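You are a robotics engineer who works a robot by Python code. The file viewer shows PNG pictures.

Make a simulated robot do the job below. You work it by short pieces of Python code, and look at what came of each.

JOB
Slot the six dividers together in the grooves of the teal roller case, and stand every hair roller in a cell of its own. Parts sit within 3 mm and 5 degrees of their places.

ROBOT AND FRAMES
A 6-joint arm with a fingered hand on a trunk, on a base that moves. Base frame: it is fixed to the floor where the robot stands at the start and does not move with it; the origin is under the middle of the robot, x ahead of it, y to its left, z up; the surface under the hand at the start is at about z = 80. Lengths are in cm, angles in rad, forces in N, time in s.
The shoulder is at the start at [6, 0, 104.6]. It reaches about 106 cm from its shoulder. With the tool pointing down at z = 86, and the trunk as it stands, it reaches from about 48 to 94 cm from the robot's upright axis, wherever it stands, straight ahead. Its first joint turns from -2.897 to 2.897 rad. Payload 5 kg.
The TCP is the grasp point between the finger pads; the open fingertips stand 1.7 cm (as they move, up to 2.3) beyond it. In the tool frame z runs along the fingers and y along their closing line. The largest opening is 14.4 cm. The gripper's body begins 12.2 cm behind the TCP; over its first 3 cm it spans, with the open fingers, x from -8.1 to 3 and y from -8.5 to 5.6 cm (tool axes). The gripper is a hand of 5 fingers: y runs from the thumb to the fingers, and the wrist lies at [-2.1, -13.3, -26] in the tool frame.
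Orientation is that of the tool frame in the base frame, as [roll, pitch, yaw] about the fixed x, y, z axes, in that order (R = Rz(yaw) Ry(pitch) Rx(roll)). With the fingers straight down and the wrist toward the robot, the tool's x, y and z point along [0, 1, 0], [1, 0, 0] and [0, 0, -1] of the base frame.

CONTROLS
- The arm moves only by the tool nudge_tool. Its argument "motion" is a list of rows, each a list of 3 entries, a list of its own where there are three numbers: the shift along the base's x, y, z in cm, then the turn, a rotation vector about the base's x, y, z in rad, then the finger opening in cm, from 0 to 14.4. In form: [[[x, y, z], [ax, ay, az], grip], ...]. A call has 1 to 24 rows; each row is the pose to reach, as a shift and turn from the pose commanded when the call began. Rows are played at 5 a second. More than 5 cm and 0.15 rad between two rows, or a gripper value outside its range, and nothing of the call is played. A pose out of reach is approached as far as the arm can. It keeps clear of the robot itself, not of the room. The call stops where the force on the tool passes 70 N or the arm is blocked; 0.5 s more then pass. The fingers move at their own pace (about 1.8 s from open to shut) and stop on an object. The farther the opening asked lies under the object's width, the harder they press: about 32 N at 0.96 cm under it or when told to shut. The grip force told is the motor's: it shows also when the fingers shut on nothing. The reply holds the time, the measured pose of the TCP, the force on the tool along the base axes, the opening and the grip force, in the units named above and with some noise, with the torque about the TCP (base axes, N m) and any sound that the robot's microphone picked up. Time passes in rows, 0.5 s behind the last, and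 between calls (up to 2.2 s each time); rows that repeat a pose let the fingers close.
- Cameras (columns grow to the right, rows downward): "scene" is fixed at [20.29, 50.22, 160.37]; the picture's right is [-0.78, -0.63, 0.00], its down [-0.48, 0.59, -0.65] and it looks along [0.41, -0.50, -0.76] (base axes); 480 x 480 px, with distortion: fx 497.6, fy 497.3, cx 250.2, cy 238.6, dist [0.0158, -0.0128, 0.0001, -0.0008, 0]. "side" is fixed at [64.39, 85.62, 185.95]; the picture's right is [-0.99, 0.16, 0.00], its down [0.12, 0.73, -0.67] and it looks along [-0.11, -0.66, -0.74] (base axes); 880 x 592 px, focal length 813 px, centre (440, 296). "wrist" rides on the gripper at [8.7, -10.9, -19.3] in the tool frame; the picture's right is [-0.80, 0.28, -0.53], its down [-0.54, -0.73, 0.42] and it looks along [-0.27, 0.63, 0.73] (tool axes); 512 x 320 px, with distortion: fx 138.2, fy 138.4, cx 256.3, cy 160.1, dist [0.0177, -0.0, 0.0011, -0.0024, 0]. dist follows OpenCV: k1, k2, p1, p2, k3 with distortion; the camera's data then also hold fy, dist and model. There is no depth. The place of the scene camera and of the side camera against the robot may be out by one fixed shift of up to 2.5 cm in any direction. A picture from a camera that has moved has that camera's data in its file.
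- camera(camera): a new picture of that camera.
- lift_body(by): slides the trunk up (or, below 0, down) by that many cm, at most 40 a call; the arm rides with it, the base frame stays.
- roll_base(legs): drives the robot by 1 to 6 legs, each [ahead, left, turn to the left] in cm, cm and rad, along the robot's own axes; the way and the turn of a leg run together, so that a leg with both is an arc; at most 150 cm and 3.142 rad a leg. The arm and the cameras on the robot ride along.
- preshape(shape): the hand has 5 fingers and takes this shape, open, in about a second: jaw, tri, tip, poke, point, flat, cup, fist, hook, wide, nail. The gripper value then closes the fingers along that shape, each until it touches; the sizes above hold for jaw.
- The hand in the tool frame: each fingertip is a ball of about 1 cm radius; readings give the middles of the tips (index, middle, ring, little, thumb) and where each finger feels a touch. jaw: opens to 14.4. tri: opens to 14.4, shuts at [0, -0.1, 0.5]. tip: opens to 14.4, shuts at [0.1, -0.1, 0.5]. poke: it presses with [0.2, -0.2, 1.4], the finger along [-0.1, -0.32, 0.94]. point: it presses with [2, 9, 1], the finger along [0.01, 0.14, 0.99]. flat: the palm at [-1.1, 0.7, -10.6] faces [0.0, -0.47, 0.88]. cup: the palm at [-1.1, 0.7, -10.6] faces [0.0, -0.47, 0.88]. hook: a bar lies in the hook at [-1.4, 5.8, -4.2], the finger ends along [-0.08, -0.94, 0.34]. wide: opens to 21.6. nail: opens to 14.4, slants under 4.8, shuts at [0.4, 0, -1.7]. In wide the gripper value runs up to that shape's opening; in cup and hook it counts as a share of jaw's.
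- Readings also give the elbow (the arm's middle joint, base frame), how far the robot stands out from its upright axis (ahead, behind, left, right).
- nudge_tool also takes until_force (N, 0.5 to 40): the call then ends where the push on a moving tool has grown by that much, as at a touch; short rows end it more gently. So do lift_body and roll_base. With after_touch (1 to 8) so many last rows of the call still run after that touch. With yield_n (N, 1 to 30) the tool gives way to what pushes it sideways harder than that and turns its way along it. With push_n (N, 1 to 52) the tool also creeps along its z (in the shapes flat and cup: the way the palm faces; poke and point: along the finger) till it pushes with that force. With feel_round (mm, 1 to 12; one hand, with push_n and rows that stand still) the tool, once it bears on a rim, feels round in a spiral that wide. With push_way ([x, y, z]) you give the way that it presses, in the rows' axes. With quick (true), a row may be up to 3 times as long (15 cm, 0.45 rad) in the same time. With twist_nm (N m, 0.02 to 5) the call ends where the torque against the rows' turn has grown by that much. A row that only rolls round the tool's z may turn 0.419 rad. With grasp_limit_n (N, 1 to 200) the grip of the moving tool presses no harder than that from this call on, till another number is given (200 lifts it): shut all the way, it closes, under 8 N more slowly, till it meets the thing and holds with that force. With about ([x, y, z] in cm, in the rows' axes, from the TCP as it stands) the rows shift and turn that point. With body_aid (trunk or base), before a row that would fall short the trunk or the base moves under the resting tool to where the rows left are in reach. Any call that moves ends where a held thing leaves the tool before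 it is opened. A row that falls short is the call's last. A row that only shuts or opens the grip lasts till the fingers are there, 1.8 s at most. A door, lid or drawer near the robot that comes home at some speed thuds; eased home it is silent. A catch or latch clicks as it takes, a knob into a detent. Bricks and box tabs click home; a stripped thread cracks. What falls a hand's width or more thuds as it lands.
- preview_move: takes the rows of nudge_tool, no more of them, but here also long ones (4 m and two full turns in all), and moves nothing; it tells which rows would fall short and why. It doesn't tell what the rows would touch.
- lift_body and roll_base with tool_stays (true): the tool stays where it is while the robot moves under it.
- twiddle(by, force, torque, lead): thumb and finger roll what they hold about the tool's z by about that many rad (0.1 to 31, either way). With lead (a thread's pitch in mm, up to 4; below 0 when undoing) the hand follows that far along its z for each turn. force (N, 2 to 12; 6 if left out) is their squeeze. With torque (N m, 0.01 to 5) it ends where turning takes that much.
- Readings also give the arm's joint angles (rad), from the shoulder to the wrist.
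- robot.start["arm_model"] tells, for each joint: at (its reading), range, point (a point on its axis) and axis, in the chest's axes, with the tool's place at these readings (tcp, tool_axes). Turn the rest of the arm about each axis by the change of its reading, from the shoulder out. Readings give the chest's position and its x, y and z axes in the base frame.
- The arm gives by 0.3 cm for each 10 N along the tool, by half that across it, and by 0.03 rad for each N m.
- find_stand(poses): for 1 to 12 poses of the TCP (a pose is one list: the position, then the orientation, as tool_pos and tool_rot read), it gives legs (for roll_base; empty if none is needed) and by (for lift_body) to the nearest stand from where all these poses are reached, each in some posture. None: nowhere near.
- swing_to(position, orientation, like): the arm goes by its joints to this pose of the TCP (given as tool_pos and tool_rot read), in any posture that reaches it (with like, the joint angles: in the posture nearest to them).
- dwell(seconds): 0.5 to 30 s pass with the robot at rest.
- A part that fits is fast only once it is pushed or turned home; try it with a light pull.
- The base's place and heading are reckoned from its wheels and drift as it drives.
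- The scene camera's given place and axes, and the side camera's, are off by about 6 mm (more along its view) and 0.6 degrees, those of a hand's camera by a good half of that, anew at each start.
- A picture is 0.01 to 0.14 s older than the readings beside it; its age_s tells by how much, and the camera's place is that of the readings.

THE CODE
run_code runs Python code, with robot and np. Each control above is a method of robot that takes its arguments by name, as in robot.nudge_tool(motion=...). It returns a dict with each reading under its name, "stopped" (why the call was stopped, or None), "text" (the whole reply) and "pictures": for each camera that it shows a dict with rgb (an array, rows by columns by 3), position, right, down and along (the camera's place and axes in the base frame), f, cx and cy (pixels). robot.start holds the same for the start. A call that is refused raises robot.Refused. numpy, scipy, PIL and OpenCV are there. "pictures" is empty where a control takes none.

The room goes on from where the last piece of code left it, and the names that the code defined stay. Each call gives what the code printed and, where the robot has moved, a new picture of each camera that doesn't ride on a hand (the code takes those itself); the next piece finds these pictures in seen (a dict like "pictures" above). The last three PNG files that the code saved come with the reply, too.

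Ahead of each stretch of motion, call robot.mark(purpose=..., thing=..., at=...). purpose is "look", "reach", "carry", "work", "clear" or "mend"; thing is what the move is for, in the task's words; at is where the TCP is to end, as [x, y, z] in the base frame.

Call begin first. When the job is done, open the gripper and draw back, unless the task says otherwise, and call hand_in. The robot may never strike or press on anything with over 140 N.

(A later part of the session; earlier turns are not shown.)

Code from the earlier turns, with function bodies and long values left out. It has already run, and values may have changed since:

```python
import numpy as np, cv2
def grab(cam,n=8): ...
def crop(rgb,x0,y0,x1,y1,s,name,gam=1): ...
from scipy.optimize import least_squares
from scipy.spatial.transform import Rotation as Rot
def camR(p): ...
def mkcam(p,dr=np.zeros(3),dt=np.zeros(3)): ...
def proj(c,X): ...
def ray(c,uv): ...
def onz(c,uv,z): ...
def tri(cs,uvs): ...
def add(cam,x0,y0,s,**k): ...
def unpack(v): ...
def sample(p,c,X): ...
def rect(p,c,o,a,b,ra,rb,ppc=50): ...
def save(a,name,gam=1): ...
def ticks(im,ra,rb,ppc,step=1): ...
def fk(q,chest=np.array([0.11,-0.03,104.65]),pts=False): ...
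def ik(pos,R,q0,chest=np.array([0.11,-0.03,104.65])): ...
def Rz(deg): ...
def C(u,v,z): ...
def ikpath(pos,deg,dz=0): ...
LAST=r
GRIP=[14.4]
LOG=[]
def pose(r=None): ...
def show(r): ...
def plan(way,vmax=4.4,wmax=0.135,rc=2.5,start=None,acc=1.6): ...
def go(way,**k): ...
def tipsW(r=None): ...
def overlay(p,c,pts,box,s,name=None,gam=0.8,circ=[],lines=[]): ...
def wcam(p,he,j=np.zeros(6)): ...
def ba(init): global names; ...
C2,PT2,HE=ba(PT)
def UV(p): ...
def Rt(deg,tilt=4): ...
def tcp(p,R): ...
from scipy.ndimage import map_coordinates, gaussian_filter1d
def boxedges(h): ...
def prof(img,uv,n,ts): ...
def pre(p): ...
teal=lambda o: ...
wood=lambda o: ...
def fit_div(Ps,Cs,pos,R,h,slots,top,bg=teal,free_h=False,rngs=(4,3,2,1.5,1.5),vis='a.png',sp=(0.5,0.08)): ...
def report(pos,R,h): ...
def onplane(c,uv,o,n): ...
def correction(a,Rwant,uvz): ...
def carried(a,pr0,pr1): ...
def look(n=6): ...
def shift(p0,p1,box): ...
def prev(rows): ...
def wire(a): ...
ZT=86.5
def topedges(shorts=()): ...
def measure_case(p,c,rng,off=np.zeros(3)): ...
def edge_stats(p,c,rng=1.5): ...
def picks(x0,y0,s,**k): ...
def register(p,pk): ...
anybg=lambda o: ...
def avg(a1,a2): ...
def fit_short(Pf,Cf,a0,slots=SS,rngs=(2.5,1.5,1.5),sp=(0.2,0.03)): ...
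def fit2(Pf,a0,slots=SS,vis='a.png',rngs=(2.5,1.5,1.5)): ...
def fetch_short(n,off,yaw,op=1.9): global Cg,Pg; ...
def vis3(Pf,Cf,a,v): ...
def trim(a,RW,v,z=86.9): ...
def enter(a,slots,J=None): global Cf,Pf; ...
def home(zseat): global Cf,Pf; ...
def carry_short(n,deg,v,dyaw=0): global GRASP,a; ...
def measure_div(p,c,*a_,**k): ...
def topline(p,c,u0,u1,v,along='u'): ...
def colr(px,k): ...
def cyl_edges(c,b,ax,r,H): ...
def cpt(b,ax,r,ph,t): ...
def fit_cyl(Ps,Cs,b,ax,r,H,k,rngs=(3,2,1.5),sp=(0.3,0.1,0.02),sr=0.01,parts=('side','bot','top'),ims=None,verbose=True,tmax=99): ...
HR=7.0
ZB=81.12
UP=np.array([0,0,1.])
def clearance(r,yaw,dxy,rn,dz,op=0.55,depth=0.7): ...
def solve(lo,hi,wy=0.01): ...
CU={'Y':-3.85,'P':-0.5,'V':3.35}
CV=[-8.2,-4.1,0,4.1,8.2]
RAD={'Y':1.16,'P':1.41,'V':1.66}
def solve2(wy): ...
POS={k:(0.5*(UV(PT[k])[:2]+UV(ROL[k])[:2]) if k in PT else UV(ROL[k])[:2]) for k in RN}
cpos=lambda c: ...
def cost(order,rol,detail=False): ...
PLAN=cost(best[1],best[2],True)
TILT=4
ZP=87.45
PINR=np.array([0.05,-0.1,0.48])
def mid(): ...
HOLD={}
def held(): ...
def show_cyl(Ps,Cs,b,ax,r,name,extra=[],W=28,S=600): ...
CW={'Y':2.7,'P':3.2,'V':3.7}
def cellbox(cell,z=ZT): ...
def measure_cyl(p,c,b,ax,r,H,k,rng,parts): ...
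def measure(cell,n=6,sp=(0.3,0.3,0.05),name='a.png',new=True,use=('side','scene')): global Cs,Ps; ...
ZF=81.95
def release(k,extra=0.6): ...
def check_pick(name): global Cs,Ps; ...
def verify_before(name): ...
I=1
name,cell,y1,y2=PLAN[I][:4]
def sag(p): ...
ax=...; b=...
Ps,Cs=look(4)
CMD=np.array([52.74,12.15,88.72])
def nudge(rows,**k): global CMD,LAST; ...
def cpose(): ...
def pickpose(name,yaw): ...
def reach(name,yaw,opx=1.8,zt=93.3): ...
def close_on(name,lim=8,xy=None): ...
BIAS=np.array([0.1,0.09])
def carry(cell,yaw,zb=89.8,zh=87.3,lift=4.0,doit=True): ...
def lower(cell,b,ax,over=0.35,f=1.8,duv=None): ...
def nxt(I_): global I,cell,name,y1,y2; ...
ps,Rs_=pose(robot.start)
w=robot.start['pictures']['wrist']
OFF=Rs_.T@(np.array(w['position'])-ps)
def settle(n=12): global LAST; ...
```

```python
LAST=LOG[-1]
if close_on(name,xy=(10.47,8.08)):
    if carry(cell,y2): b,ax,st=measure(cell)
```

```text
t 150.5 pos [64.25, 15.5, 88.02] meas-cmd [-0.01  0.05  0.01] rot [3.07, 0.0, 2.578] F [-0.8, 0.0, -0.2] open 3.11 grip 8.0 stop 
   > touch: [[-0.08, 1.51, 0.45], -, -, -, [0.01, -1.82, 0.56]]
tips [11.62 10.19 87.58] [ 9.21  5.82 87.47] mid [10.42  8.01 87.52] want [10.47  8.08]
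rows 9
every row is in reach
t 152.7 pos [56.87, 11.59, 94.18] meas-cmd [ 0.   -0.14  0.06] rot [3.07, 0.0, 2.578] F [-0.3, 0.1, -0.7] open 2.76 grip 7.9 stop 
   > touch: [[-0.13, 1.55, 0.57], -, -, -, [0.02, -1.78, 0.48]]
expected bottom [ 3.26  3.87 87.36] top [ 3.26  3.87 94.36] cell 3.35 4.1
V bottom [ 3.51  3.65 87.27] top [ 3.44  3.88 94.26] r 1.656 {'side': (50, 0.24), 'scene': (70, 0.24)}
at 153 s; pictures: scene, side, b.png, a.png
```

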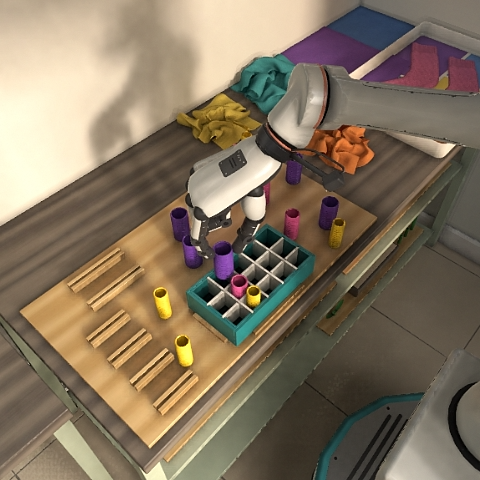

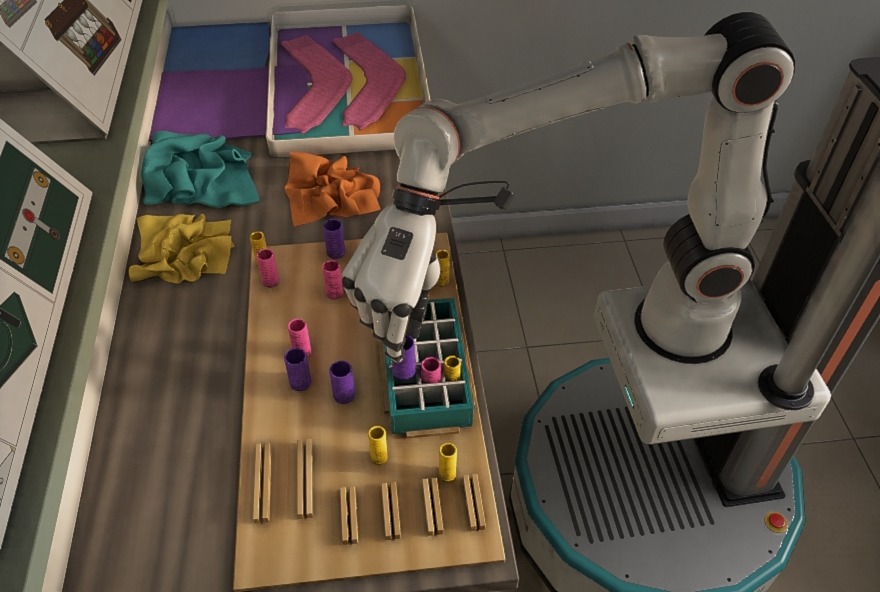

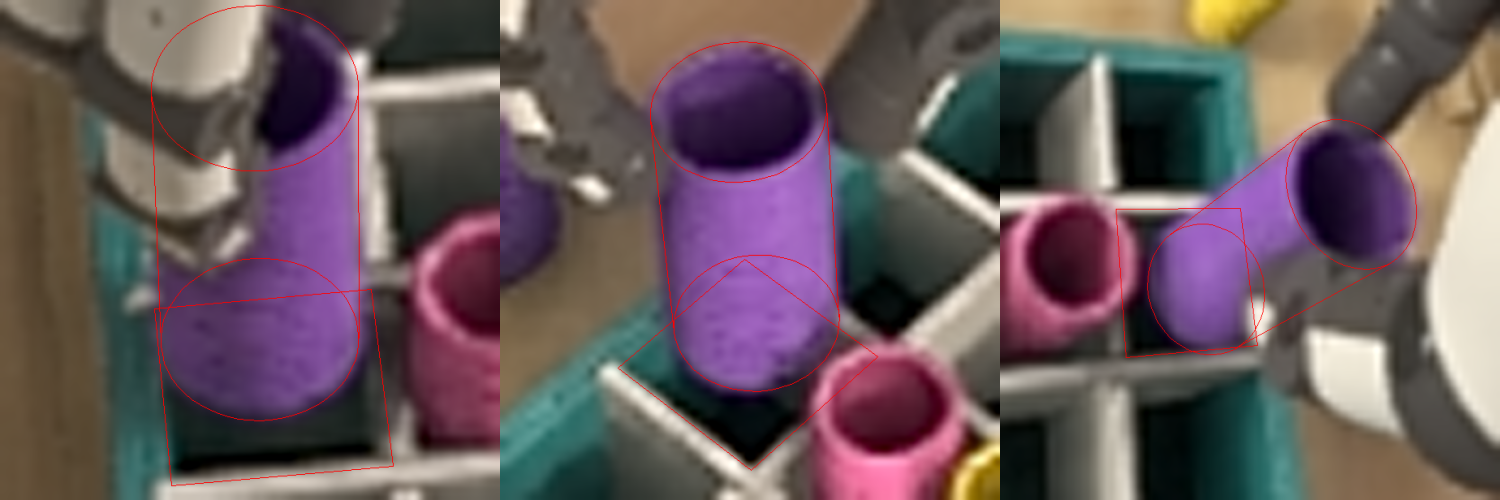

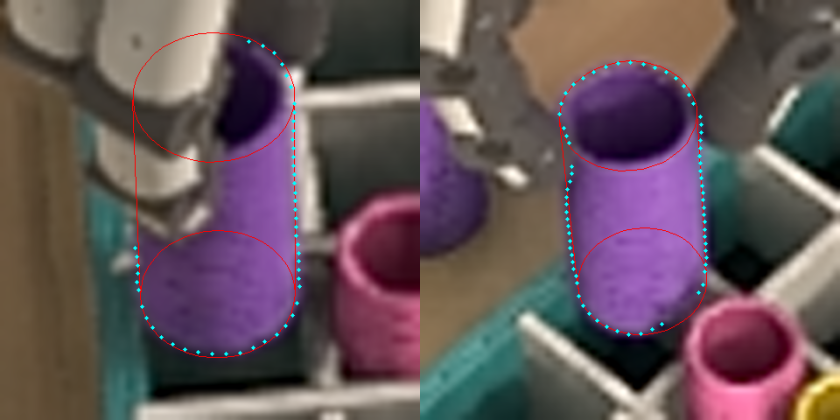

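```python
DU=[-2.3,1.3]; DV=[-6.15,-2.05,2.05,6.15]
RP=[(C(u,v,ZT),C(u,v+.05,ZT)) for u in DU for v0 in CV for v in np.linspace(v0-1.2,v0+1.2,5)]+[(C(u,v,ZT),C(u+.05,v,ZT)) for v in DV for k in 'YPV' for u in np.linspace(CU[k]-CW[k]/2+.5,CU[k]+CW[k]/2-.5,5)]
def ridges(p,c,rng):
    img=pre(p); out=[]; H_,W_=img.shape[:2]
    for X,X2 in RP:
        uv=proj(c,X)
        if not(8<uv[0]<W_-8 and 8<uv[1]<H_-8): continue
        d=proj(c,X2)-uv; d/=np.linalg.norm(d); n=np.array([-d[1],d[0]])
        ts=np.arange(-rng-3,rng+3.01,0.1); pr=prof(img,uv,n,ts); L=pr.min(1)
        Ls=gaussian_filter1d(L,4); q=Ls.copy(); q[:30]=0; q[-30:]=0; i=int(q.argmax())
        if i<=30 or i>=len(ts)-31 or Ls[i]<130 or pr[i].max()-pr[i].min()>45: continue
        if max(Ls[i-28],Ls[i+28])>Ls[i]*0.8: continue
        g=np.gradient(Ls); a=i-25+g[i-25:i].argmax(); b_=i+g[i:i+25].argmin()
        out.append((X,uv+n*(ts[a]+ts[b_])/2,n))
    return out
def reg_wrist(p,verbose=True):
    j=np.zeros(6)
    for rng in (2.5,1.5):
        M=ridges(p,wcam(p,HE,j),rng)
        if len(M)<10: print('few ridges',len(M)); return wcam(p,HE),M
        X,uv,n=[np.array([m[k] for m in M]) for k in range(3)]
        f=lambda j:np.r_[((proj(wcam(p,HE,j),X)-uv)*n).sum(1)/0.25,j[:3]/0.003,j[3:]/0.15]
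        j=least_squares(f,j,loss='soft_l1').x
    if verbose: print('wrist reg',len(M),np.degrees(j[:3]).round(2),j[3:].round(2),'med',(np.median(abs(f(j)[:-6]))*.25).round(2))
    return wcam(p,HE,j),M
cw,M=reg_wrist(Ps['wrist'])
Cs2=dict(Cs); Cs2['wrist']=cw; b0,a0=held()
for use in [('side','scene'),('side','wrist'),('side','scene','wrist')]:
    b,ax,r,st=fit_cyl(Ps,{c:Cs2[c] for c in use},b0,a0,RAD['V'],HR,'V',sp=(0.3,0.3,0.05))
for n in ('side','scene'):
    D={}
    for X,uv,nn in ridges(Ps[n],Cs[n],1.5):
        x=UV(X); y=UV(onz(Cs[n],uv,ZT)); 
        if min(abs(x[0]-np.array(DU)))<.01: D.setdefault(('u',round(x[0],2)),[]).append(y[0])
        else: D.setdefault(('v',round(x[1],2)),[]).append(y[1])
    print(n,{k:(len(v),round(float(np.median(v)),2)) for k,v in D.items()})
show_cyl(Ps,Cs2,b,ax,RAD['V'],'b.png',[cellbox(cell)],S=600)
```

```text
wrist reg 89 [ 0.03 -0.   -0.02] [0.02 0.02 0.04] med 0.1
V bottom [ 3.51  3.65 87.27] top [ 3.44  3.88 94.26] r 1.656 {'side': (50, 0.24), 'scene': (70, 0.24)}
V bottom [ 3.48  3.8  87.39] top [ 3.45  3.91 94.39] r 1.638 {'side': (51, 0.23), 'wrist': (54, 0.16)}
V bottom [ 3.48  3.76 87.35] top [ 3.41  3.88 94.35] r 1.633 {'side': (51, 0.32), 'scene': (72, 0.3), 'wrist': (54, 0.26)}
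side {('u', np.float64(-2.3)): (19, -2.3), ('u', np.float64(1.3)): (11, 1.29), ('v', np.float64(-6.15)): (8, -6.13), ('v', np.float64(-2.05)): (10, -2.05), ('v', np.float64(6.15)): (15, 6.1)}
scene {('u', np.float64(-2.3)): (19, -2.34), ('u', np.float64(1.3)): (17, 1.26), ('v', np.float64(-6.15)): (15, -6.07), ('v', np.float64(-2.05)): (14, -1.99), ('v', np.float64(2.05)): (2, 2.05), ('v', np.float64(6.15)): (15, 6.16)}
at 153 s; pictures: b.png
```

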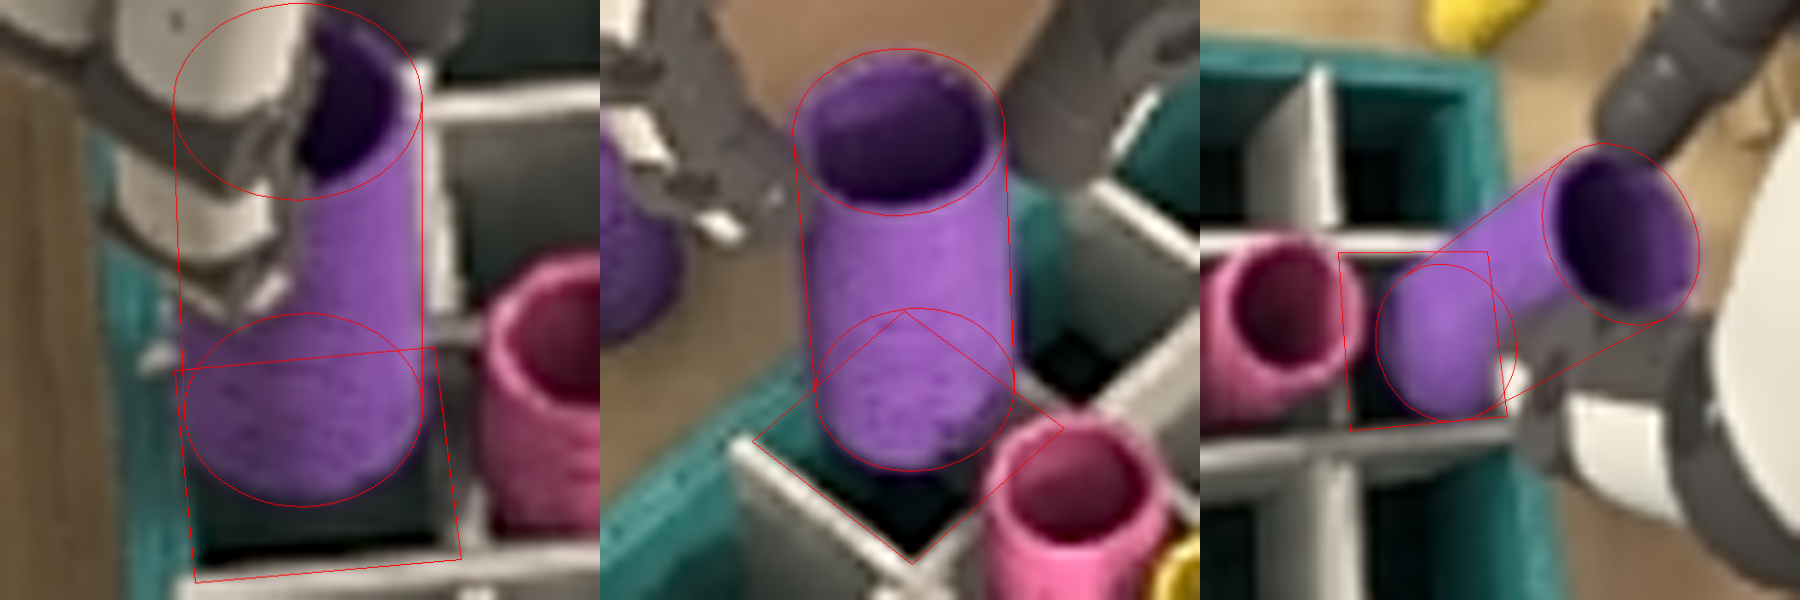

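```python
def measure(cell,n=6,sp=(0.3,0.3,0.05),new=True):
    global Ps,Cs
    if new: Ps,Cs=look(n)
    Cs['wrist'],M=reg_wrist(Ps['wrist'])
    k=HOLD['k']; b0,a0=held(); print('expected bottom',UV(b0).round(2),'top',UV(b0+HR*a0).round(2),'cell',CU[cell[0]],CV[cell[1]])
    b2,ax2,r,st=fit_cyl(Ps,{c:Cs[c] for c in ('side','wrist')},b0,a0,RAD[k],HR,k,sp=sp)
    b,ax,r,st=fit_cyl(Ps,Cs,b0,a0,RAD[k],HR,k,sp=sp)
    HOLD['dis']=np.linalg.norm((b-b2)[:2])
    b=(2*b+b2)/3; ax=(2*ax+ax2); ax/=np.linalg.norm(ax)
    show_cyl(Ps,Cs,b,ax,RAD[k],'b.png',[cellbox(cell)],S=500)
    return b,ax,st
def lower(cell,b,ax,over=0.35,f=1.8,duv=None):
    c=C(CU[cell[0]],CV[cell[1]],ZF); ref=b+ax*1.2
    d=c-ref-0.55*(CMD-pose()[0]); d[2]=0
    if duv is not None: d=C(duv[0],duv[1],0)-C(0,0,0)
    h0=b[2]-ZT; H=b[2]-ZF
    print('corr',(UV(C(0,0,0)+d)[:2]).round(2),'drop',round(H,2))
    zs=list(np.linspace(0,h0+0.45,max(4,int(np.ceil((h0+0.45)/0.38)))+1)[1:])
    zs+=list(np.linspace(zs[-1],H-0.55,4)[1:]); zs+=list(np.linspace(zs[-1],H+over,int(np.ceil((0.55+over)/0.17))+1)[1:])
    rows=[[d*min(1,z/max(0.3,h0*0.4))+[0,0,-z],[0,0,0],0] for z in zs]
    p0=pose()[0]; r=nudge(rows,until_force=f); dp=pose()[0]-p0; print('went down',round(-dp[2],2),'of',round(H,2),'rows',len(rows),'bottom now',UV(b+dp).round(2)); return -dp[2],H
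def seat_pic(cell):
    global Ps,Cs
    Ps,Cs=look(4); Cs['wrist'],M=reg_wrist(Ps['wrist'],False); show_cyl(Ps,Cs,C(CU[cell[0]],CV[cell[1]],ZF),UP,RAD[cell[0]],'c.png',[cellbox(cell)],S=500)
b,ax,st=measure(cell,new=False)
dz,H=lower(cell,b,ax); seat_pic(cell)
```

```text
wrist reg 89 [ 0.03 -0.   -0.02] [0.02 0.02 0.04] med 0.1
expected bottom [ 3.26  3.87 87.36] top [ 3.26  3.87 94.36] cell 3.35 4.1
V bottom [ 3.48  3.8  87.39] top [ 3.45  3.91 94.39] r 1.638 {'side': (51, 0.23), 'wrist': (54, 0.16)}
V bottom [ 3.48  3.76 87.35] top [ 3.41  3.88 94.35] r 1.633 {'side': (51, 0.32), 'scene': (72, 0.3), 'wrist': (54, 0.26)}
corr [-0.12  0.23] drop 5.41
t 156.7 pos [56.87, 11.94, 88.85] meas-cmd [ 0.08 -0.02  0.  ] rot [3.07, 0.002, 2.578] F [0.0, 0.0, 0.3] open 2.76 grip 7.8 stop stopped in row 13: the force on the tool changed by as much 
   > touch: [[-0.09, 1.53, 0.48], -, -, -, [-0.01, -1.83, 0.49]]
went down 5.33 of 5.41 rows 13 bottom now [ 3.47  4.12 82.03]
at 157 s; pictures: scene, side, b.png, c.png
```

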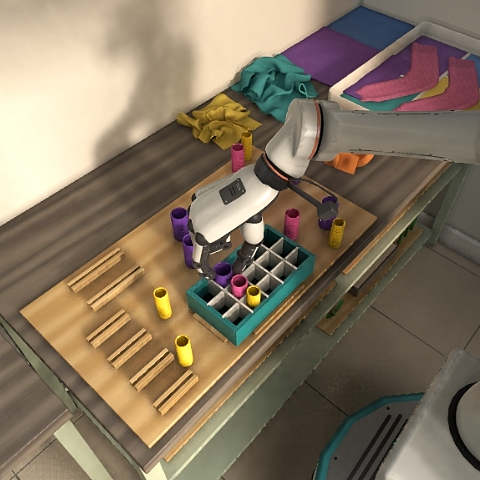

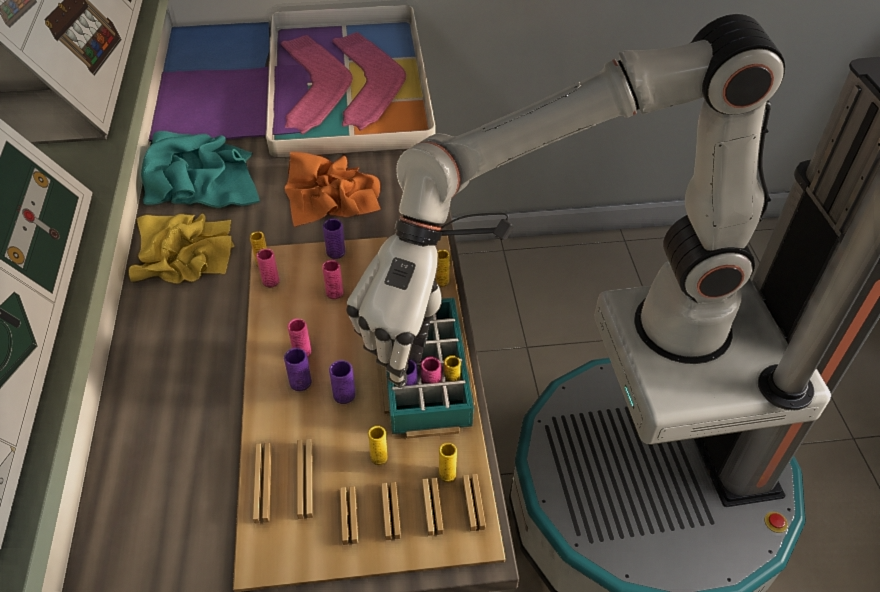

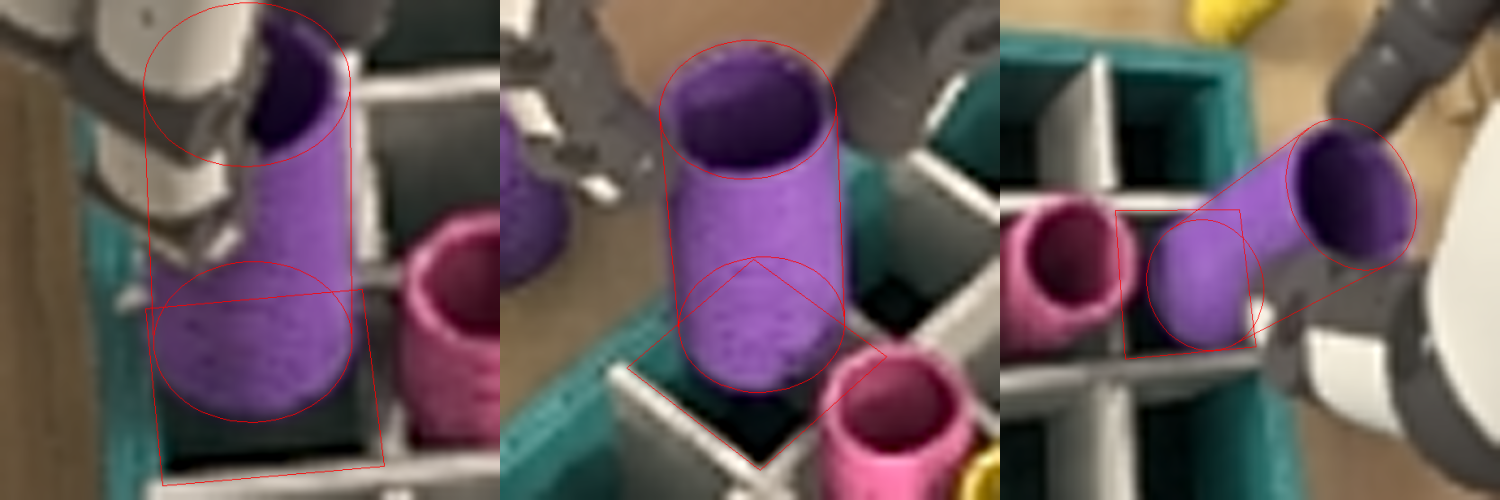

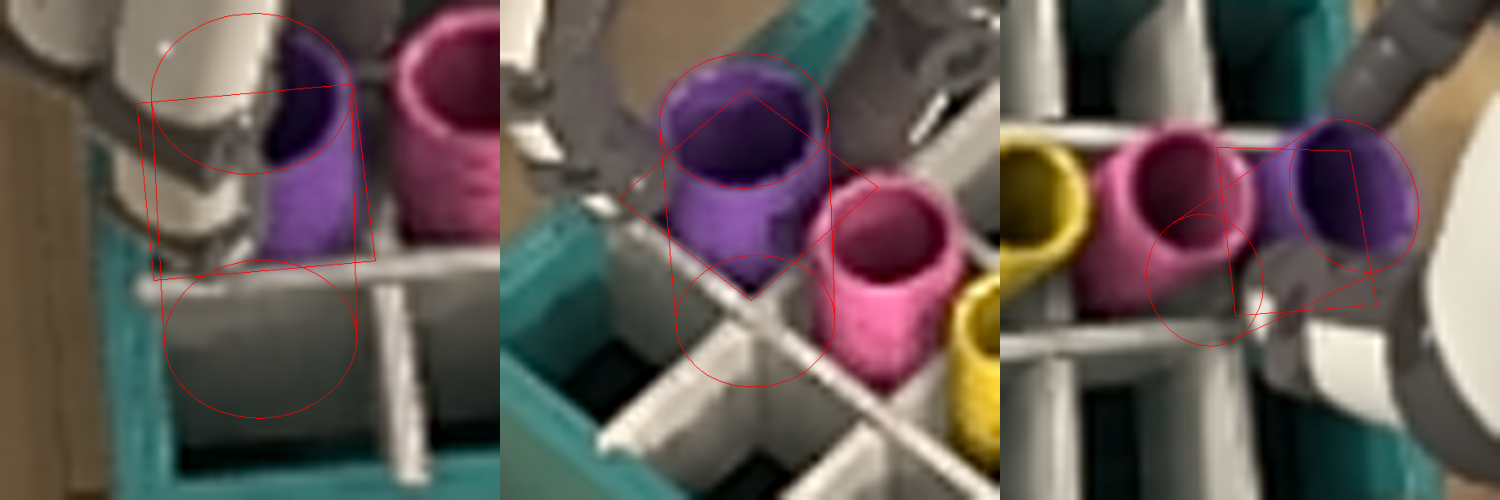

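```python
res=nxt(3)
```

```text
P bottom [ 24.66 -22.94  81.11] top [ 24.64 -22.7   88.1 ] r 1.426 {'side': (76, 0.28), 'scene': (62, 0.18)}
still there P1 [ 24.62 -22.77]
every row is in reach
== 3 P1 ('P', 2) 0.0 0.0
t 158.2 pos [56.75, 12.07, 88.83] meas-cmd [-0.03  0.08 -0.04] rot [3.07, 0.0, 2.578] F [-1.2, -0.4, -0.4] open 3.97 grip 0.0 stop 
rows 14 [ 77.15 -16.02  88.24]
every row is in reach
t 161.6 pos [76.99, -16.12, 87.96] meas-cmd [-0.16 -0.1  -0.28] rot [3.073, 0.002, 1.531] F [0.1, 0.2, 0.3] open 4.49 grip 0.0 stop 
P bottom [ 24.7  -22.92  81.19] top [ 24.66 -22.74  88.18] r 1.416 {'side': (72, 0.21), 'scene': (76, 0.14), 'wrist': (70, 0.32)}
tips [ 27.92 -22.81  87.53] [ 21.16 -22.98  87.36] mid [ 24.54 -22.89  87.44] want [ 24.62 -22.77]
at 162 s; pictures: scene, side, a.png
```

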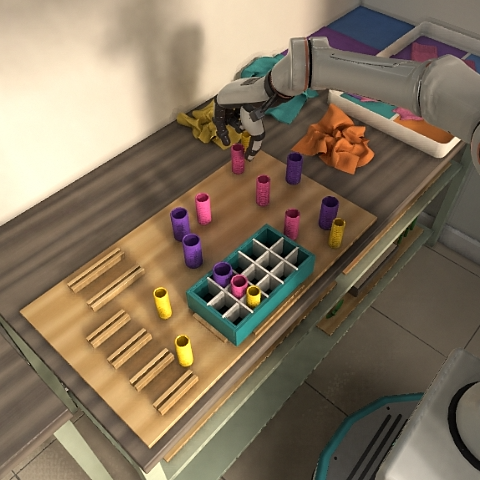

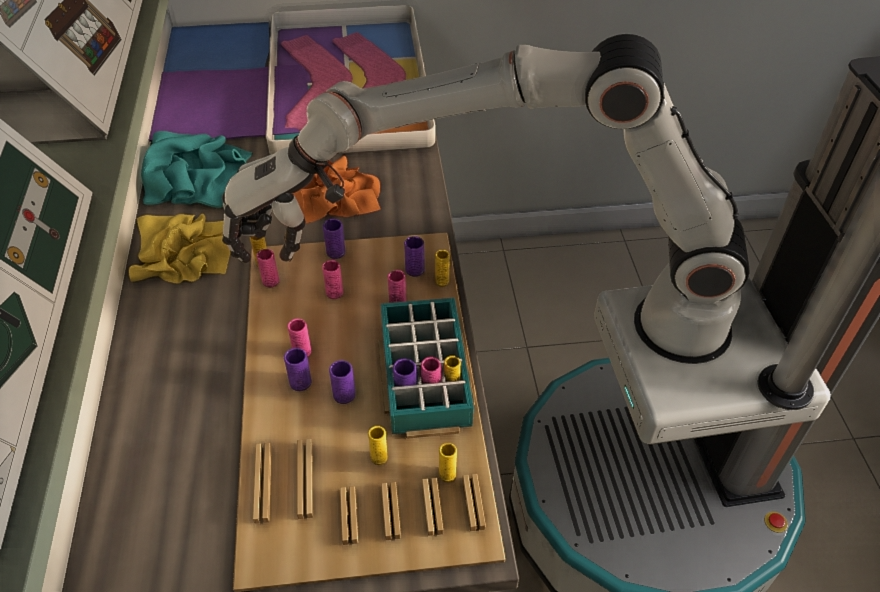

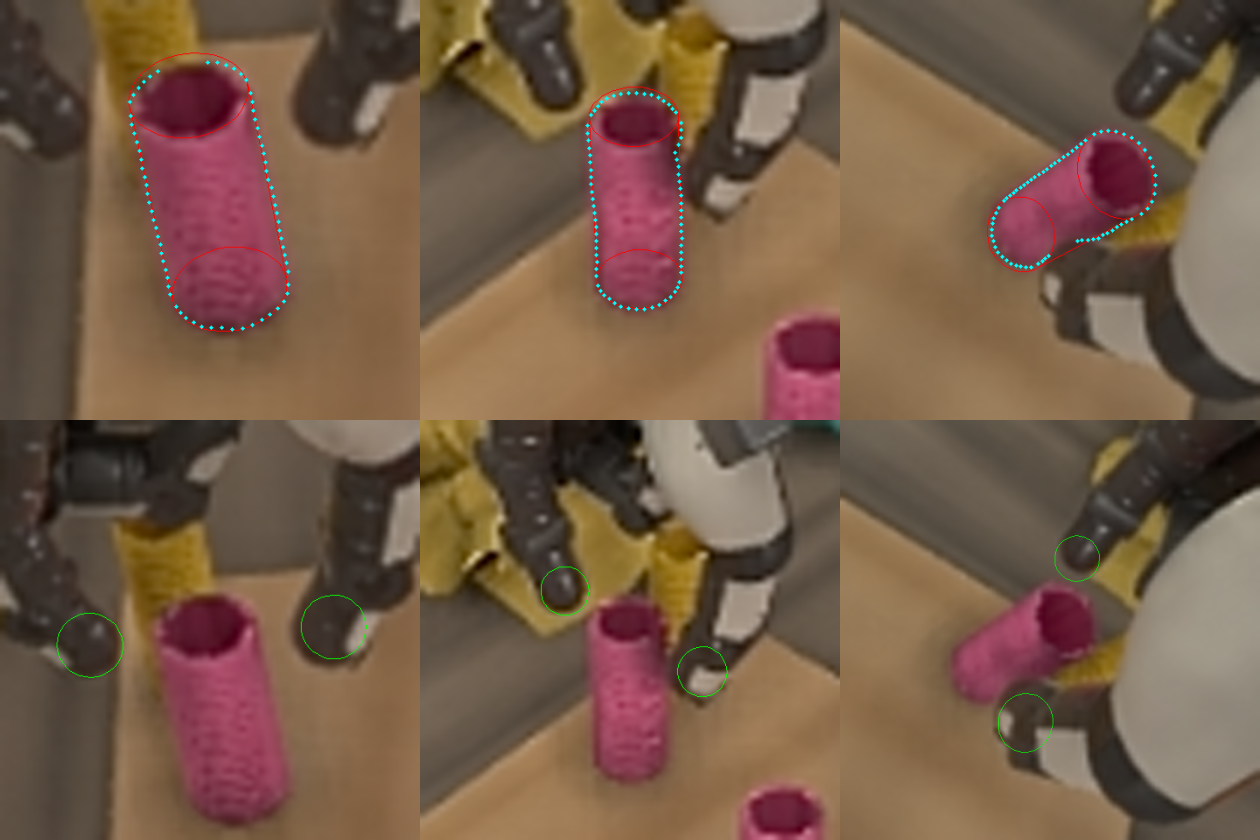

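```python
BIAS=np.array([0.12,0.03])
if close_on(name,xy=(24.66,-22.8)):
    if carry(cell,y2): b,ax,st=measure(cell)
```

```text
t 164.2 pos [77.12, -16.11, 88.22] meas-cmd [-0.02 -0.07 -0.11] rot [3.073, 0.004, 1.531] F [0.1, -0.6, 0.3] open 2.54 grip 7.9 stop 
   > touch: [[0.14, 1.2, 0.55], -, -, -, [0.01, -1.56, 0.44]]
tips [ 26.56 -22.79  87.97] [ 22.28 -22.94  87.68] mid [ 24.42 -22.87  87.82] want [ 24.66 -22.8 ]
rows 15
every row is in reach
t 168.4 pos [52.92, 7.69, 94.23] meas-cmd [ 0.11 -0.    0.03] rot [3.073, -0.001, 1.526] F [-1.0, 0.0, 0.5] open 2.72 grip 8.1 stop 
   > touch: [[0.09, 1.15, 0.44], -, -, -, [0.06, -1.58, 0.41]]
wrist reg 61 [-0.09 -0.07  0.01] [0.1  0.08 0.01] med 0.1
expected bottom [-0.51  0.01 87.33] top [-0.51 -0.03 94.33] cell -0.5 0
P bottom [-0.55 -0.02 87.48] top [-0.65  0.07 94.48] r 1.424 {'side': (72, 0.35), 'wrist': (61, 0.21)}
P bottom [-0.53 -0.04 87.48] top [-0.69  0.07 94.48] r 1.426 {'side': (73, 0.36), 'scene': (64, 0.17), 'wrist': (61, 0.2)}
at 168 s; pictures: scene, side, b.png
```

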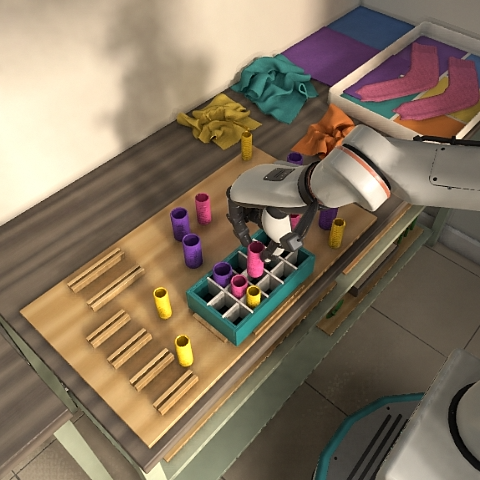

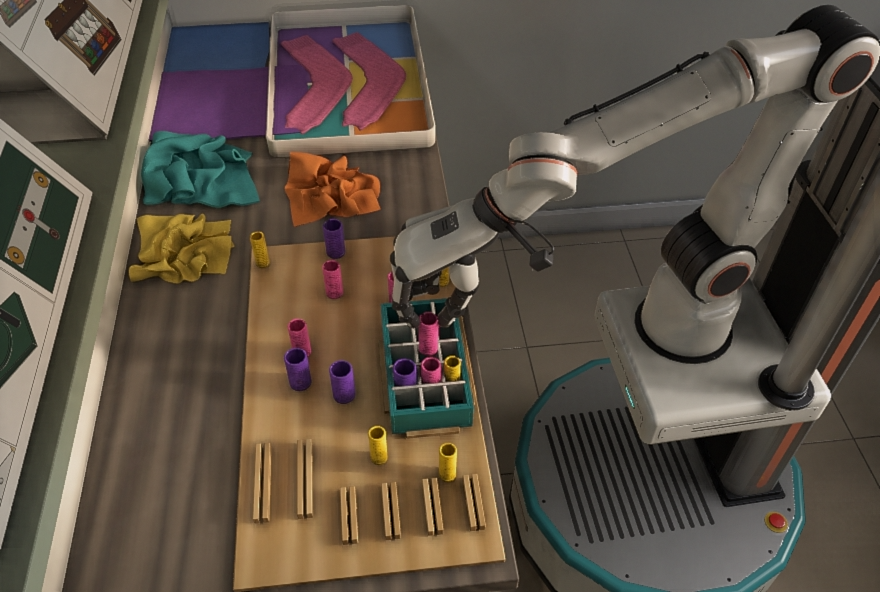

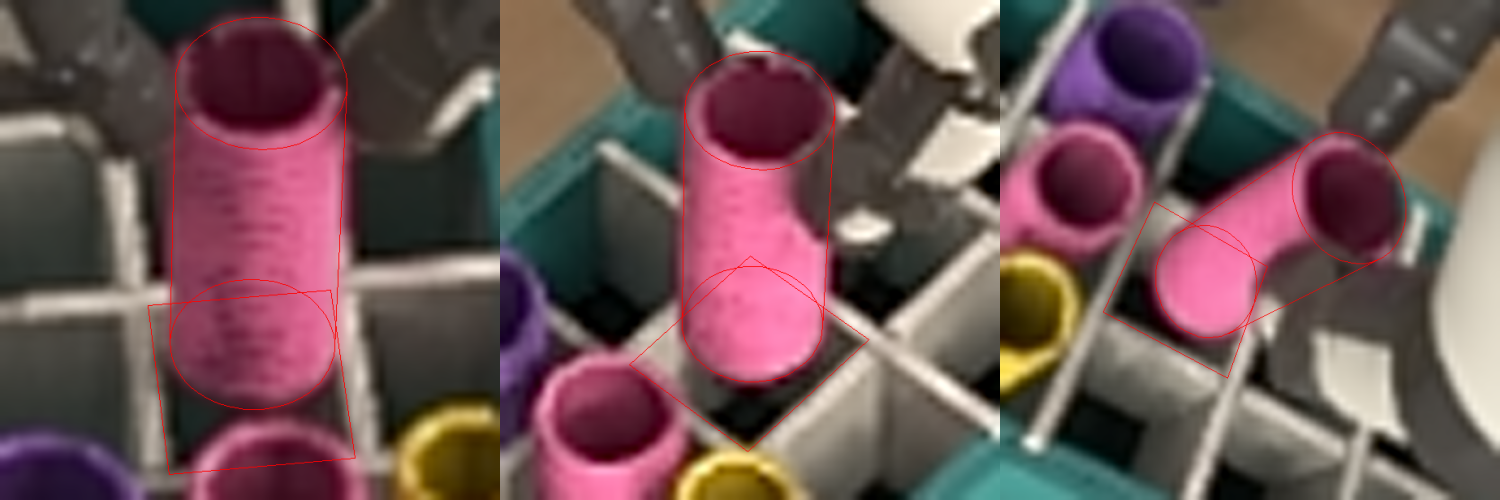

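```python
def finish(nextI):
    dz,H=lower(cell,b,ax); seat_pic(cell)
    if abs(dz-H)<0.42 and abs(pose()[0][2]-HOLD['zp']-0.78)<0.35 and np.linalg.norm(LAST['ft_force'])<5:
        return nxt(nextI) if nextI<15 else True
    print('NOT SEATED?',pose()[0][2]-HOLD['zp'])
res=finish(4)
```

```text
corr [0.12 0.02] drop 5.53
t 172.2 pos [53.0, 7.82, 88.9] meas-cmd [0.05 0.08 0.  ] rot [3.073, -0.001, 1.526] F [1.0, 0.2, 0.7] open 2.5 grip 7.8 stop stopped in row 12: the force on the tool changed by as much 
   > touch: [[0.08, 1.26, 0.54], -, -, -, [-0.05, -1.59, 0.42]]
went down 5.33 of 5.53 rows 13 bottom now [-0.46  0.1  82.15]
P bottom [19.33 -6.51 81.1 ] top [19.33 -6.41 88.1 ] r 1.426 {'side': (62, 0.27), 'scene': (76, 0.29)}
still there P5 [19.28 -6.48]
every row is in reach
== 4 P5 ('P', 4) 0.0 0.0
t 173.7 pos [52.96, 7.81, 88.85] meas-cmd [ 0.01  0.05 -0.07] rot [3.073, -0.001, 1.526] F [0.7, 0.5, 0.3] open 3.27 grip 0.0 stop 
rows 11 [72.48  0.49 88.15]
every row is in reach
t 177.0 pos [72.39, 0.52, 87.99] meas-cmd [-0.09  0.03 -0.16] rot [3.071, -0.001, 1.527] F [0.4, -0.6, 0.2] open 4.52 grip 0.0 stop 
P bottom [19.34 -6.54 81.17] top [19.32 -6.32 88.17] r 1.4 {'side': (61, 0.4), 'scene': (76, 0.25), 'wrist': (68, 0.26)}
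tips [22.55 -6.57 87.65] [15.89 -6.48 87.43] mid [19.22 -6.52 87.54] want [19.28 -6.48]
at 177 s; pictures: scene, side, c.png, a.png
```

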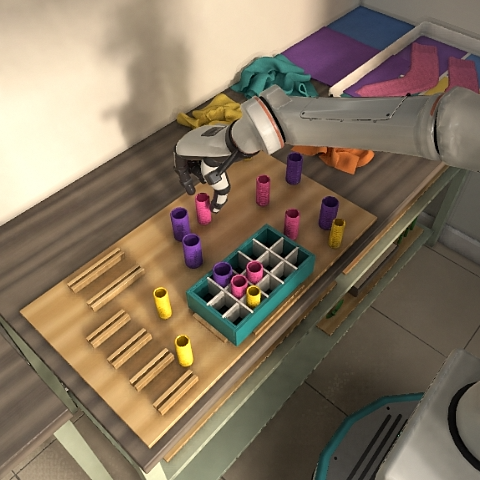

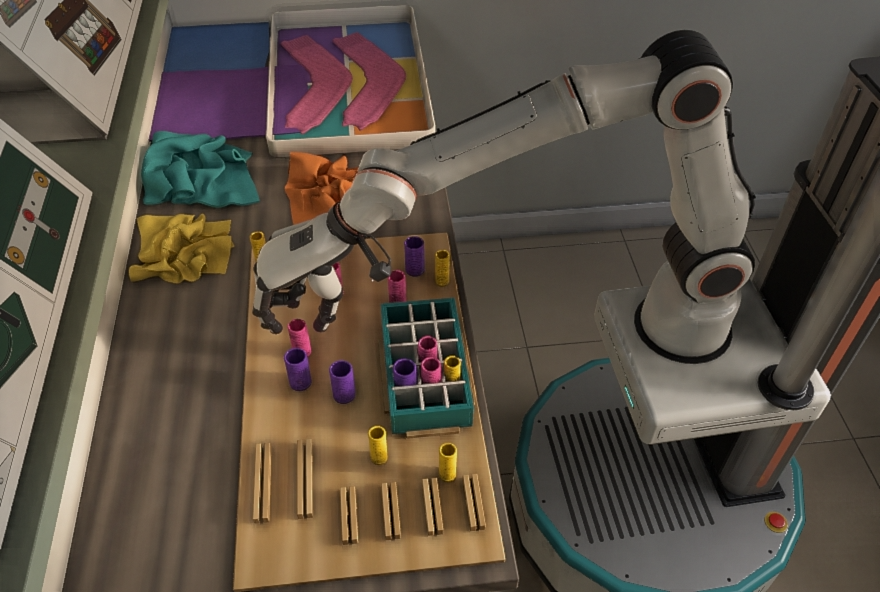

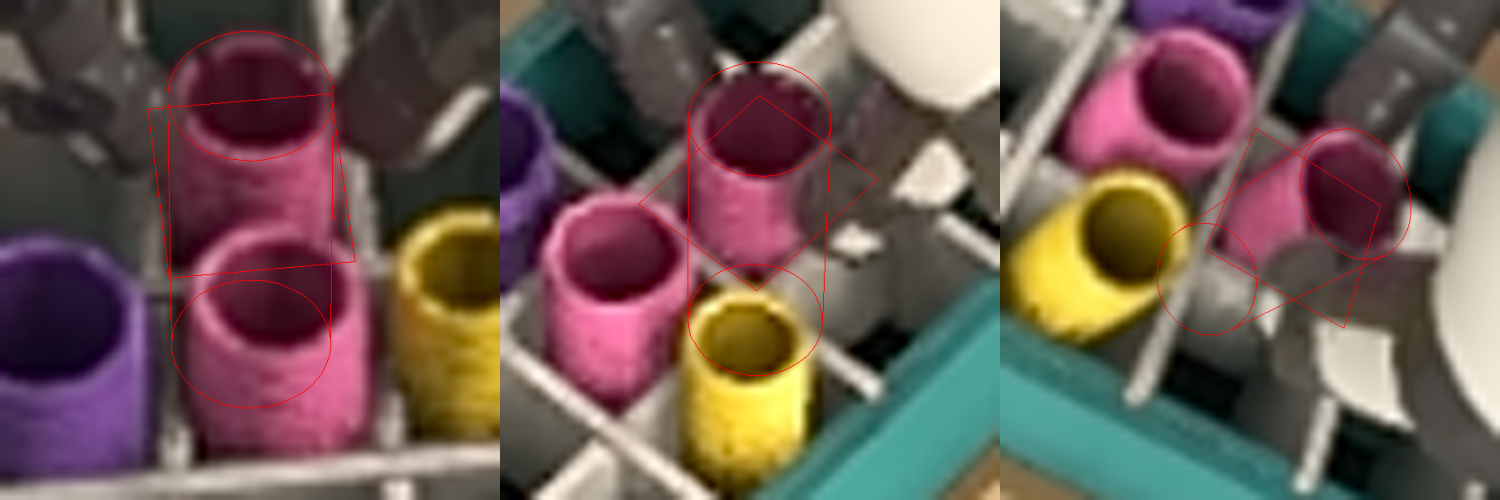

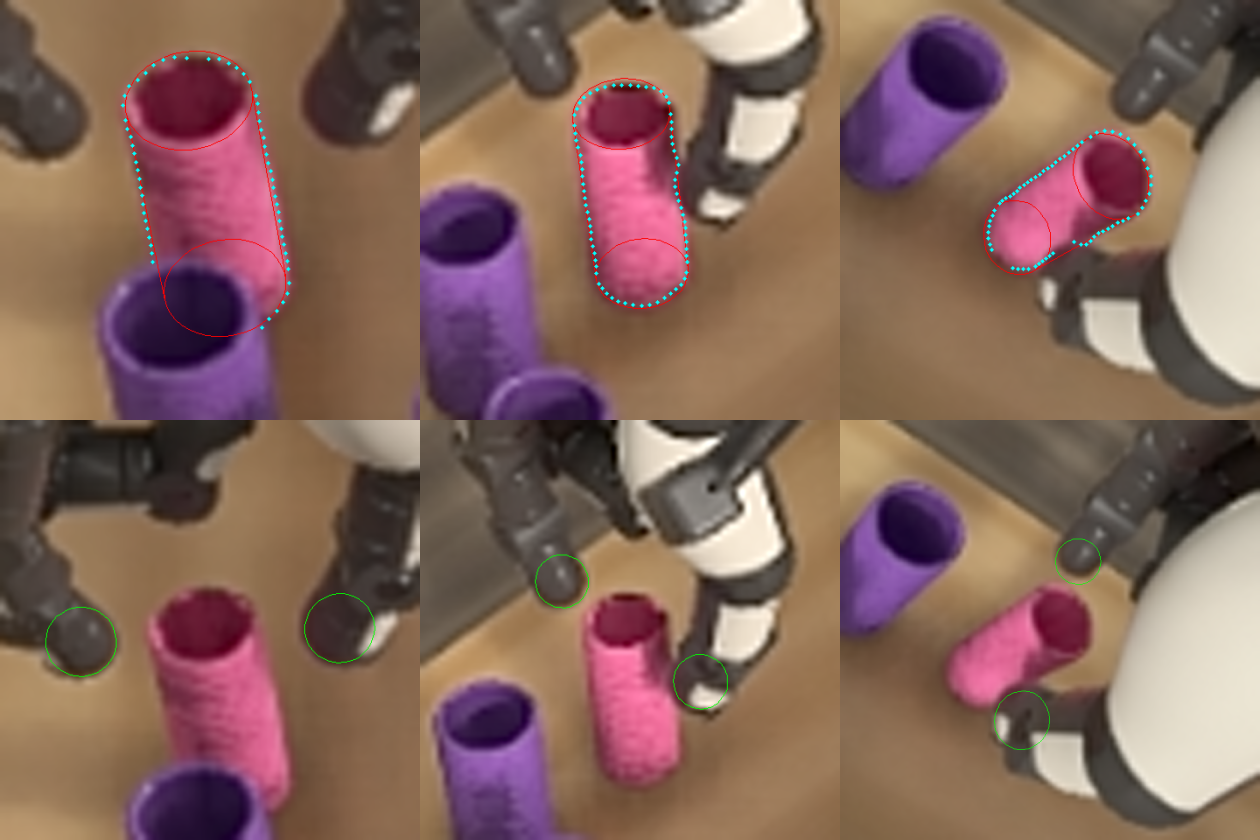

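```python
BIAS=np.array([0.03,0.02])
if close_on(name,xy=(19.32,-6.42)):
    if carry(cell,y2): b,ax,st=measure(cell)
```

```text
t 178.7 pos [72.38, 0.52, 87.98] meas-cmd [-0.07  0.02 -0.17] rot [3.071, -0.001, 1.527] F [1.6, 0.5, 0.2] open 2.56 grip 8.4 stop 
   > mean force: [-0.07, 0.07, -0.01]
   > touch: [[-0.03, 1.32, 0.46], -, -, -, [-0.15, -1.62, 0.44]]
tips [21.32 -6.41 87.59] [16.75 -6.49 87.36] mid [19.03 -6.45 87.47] want [19.32 -6.42]
rows 13
every row is in reach
t 182.3 pos [53.23, 15.84, 93.81] meas-cmd [ 0.08 -0.09 -0.21] rot [3.071, -0.001, 1.527] F [-0.8, -0.1, -0.6] open 2.56 grip 8.2 stop 
   > touch: [[-0.01, 1.21, 0.51], -, -, -, [-0.07, -1.61, 0.45]]
wrist reg 40 [ 0.02  0.01 -0.13] [ 0.09 -0.02 -0.04] med 0.12
expected bottom [-0.45  8.09 87.09] top [-0.45  8.09 94.09] cell -0.5 8.2
P bottom [-0.46  8.02 87.15] top [-0.81  8.22 94.13] r 1.422 {'side': (61, 0.3), 'wrist': (51, 0.12)}
P bottom [-0.47  8.01 87.11] top [-0.84  8.23 94.09] r 1.414 {'side': (62, 0.34), 'scene': (54, 0.13), 'wrist': (50, 0.15)}
at 182 s; pictures: scene, side, b.png
```

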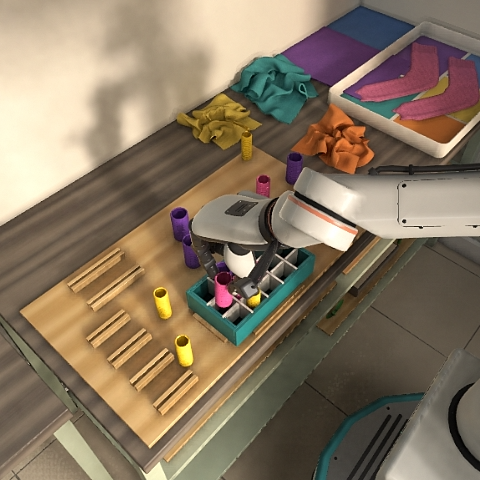

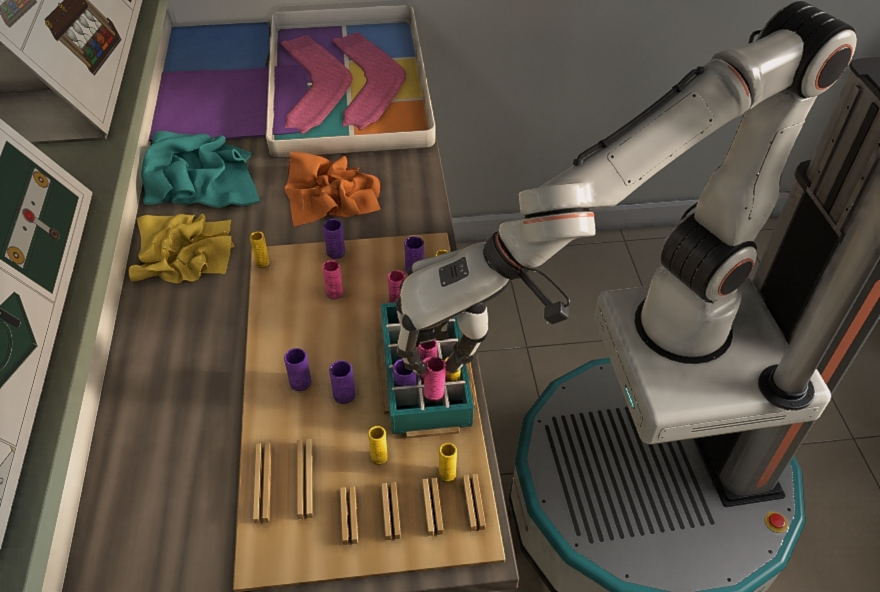

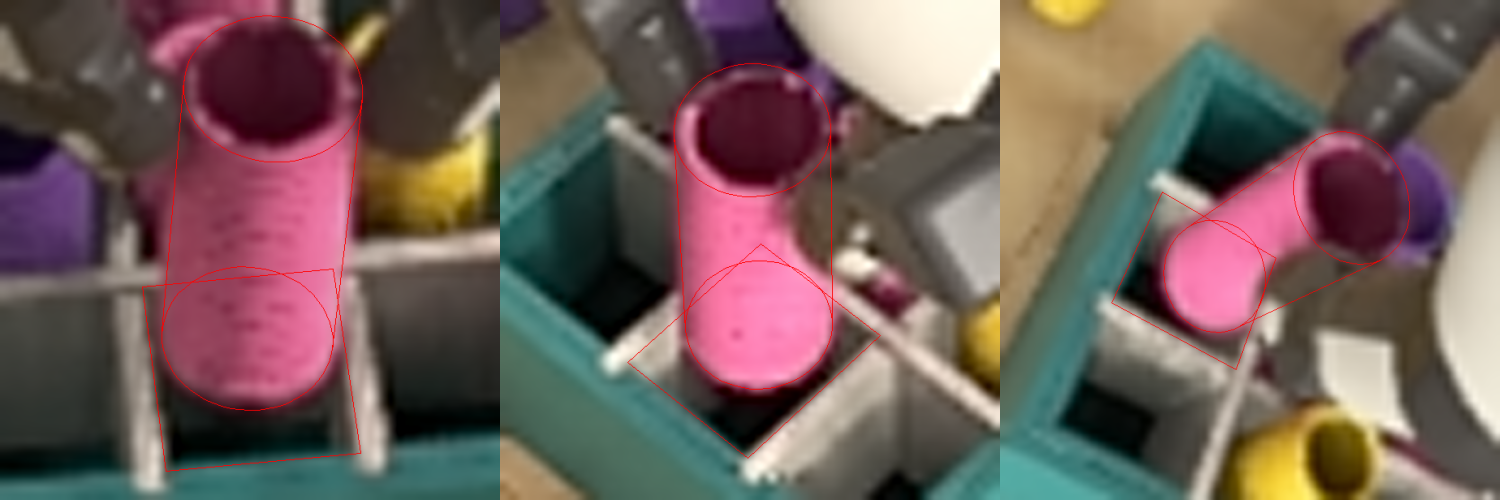

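```python
PINR=np.array([0.04,-0.21,0.48])
def lower(cell,b,ax,over=0.35,f=1.8):
    p0=pose()[0]
    bias=(C(-0.04,0.14,0)-C(0,0,0))/HR; ax=ax-bias; ax/=np.linalg.norm(ax); b=b+bias*HR*0.3
    rv=np.cross(ax,UP); tl=np.degrees(np.linalg.norm(rv)); rv=rv*0.9 if tl>1.6 else rv*0
    Rc=Rot.from_rotvec(rv).as_matrix(); ref=b+ax*1.2; ref2=p0+Rc@(ref-p0)
    c=C(CU[cell[0]],CV[cell[1]],ZF)
    d=c-ref2-0.55*(CMD-p0); d[2]=0
    h0=b[2]-ZT; H=b[2]-ZF
    print('lean',round(tl,1),'corr',(UV(C(0,0,0)+d)[:2]).round(2),'drop',round(H,2))
    zs=list(np.linspace(0,h0+0.45,max(4,int(np.ceil((h0+0.45)/0.38)))+1)[1:])
    zs+=list(np.linspace(zs[-1],H-0.6,4)[1:]); zs+=list(np.linspace(zs[-1],H+over,int(np.ceil((0.6+over)/0.17))+1)[1:])
    rows=[]
    for z in zs:
        s=min(1,z/max(0.3,h0*0.5)); rows.append([d*s+[0,0,-z],rv*s,0])
    r=nudge(rows,until_force=f); p1=pose()[0]; dp=p1-p0; print('went down',round(-dp[2],2),'of',round(H,2),'rows',len(rows),'bottom now',UV(p1+Rc@(b-p0)).round(2)); return -dp[2],H
def close_on(name,lim=8,xy=None):
    xy=POS[name] if xy is None else np.array(xy)
    p,R=pose(); t=C(*xy,ZP); t[2]+=sag(t); res=CMD-p; d0=t-(p+R@PINR); d=d0-res*[0.6,0.6,0.4]
    if np.linalg.norm(d0)>0.8: raise Exception('far off %s'%d0)
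    rows=[]
    if np.linalg.norm(d0*[1,1,0.6])>0.13: rows=[[d,[0,0,0],GRIP[0]-0.5]]
    else: d=d*0
    rows+=[[d,[0,0,0],0]]
    r=nudge(rows,grasp_limit_n=lim)
    p,R=pose(); m=mid()
    HOLD['b']=R.T@(C(*xy,ZB+sag(t))-p); HOLD['ax']=R.T@UP; HOLD['zp']=p[2]-sag(t); HOLD['k']=name[0]
    T=tipsW(); print('tips',UV(T[0]).round(2),UV(T[4]).round(2),'mid',UV(m).round(2),'want',xy.round(2))
    gap=np.linalg.norm(T[0]-T[4])-2*RAD[name[0]]
    return 1.3<gap<2.15 and r['grip_force']>4
res=finish(5)
```

```text
lean 2.7 corr [0.3  0.03] drop 5.17
t 186.1 pos [53.43, 15.91, 88.72] meas-cmd [-0.02 -0.03  0.  ] rot [3.11, -0.005, 1.528] F [0.0, -0.2, 0.9] open 2.5 grip 7.9 stop stopped in row 12: the force on the tool changed by as much 
   > touch: [[-0.08, 1.47, 0.56], -, -, -, [-0.16, -1.45, 0.34]]
went down 5.09 of 5.17 rows 13 bottom now [-0.56  8.2  82.03]
Y bottom [-1.3  18.37 81.37] top [-1.3  18.38 88.37] r 1.181 {'side': (29, 0.26), 'scene': (27, 0.22)}
still there Y4 [-1.3  18.43]
every row is in reach
== 5 Y4 ('Y', 4) 0.0 52.5
t 187.6 pos [53.55, 16.02, 88.75] meas-cmd [0.07 0.06 0.01] rot [3.111, -0.007, 1.527] F [0.1, -0.3, -0.6] open 3.61 grip 0.1 stop 
rows 8 [53.07 26.24 87.96]
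every row is in reach
t 189.6 pos [53.05, 26.22, 88.0] meas-cmd [-0.02 -0.02  0.04] rot [3.075, -0.001, 1.529] F [0.4, -0.1, 0.9] open 4.08 grip 0.1 stop 
Y bottom [-1.3  18.5  81.68] top [-1.3  18.52 88.68] r 1.163 {'side': (36, 0.14), 'scene': (35, 0.42), 'wrist': (32, 0.32)}
tips [ 1.9  18.36 87.6 ] [-4.26 18.36 87.38] mid [-1.18 18.36 87.49] want [-1.3  18.43]
at 190 s; pictures: scene, side, c.png, a.png
```

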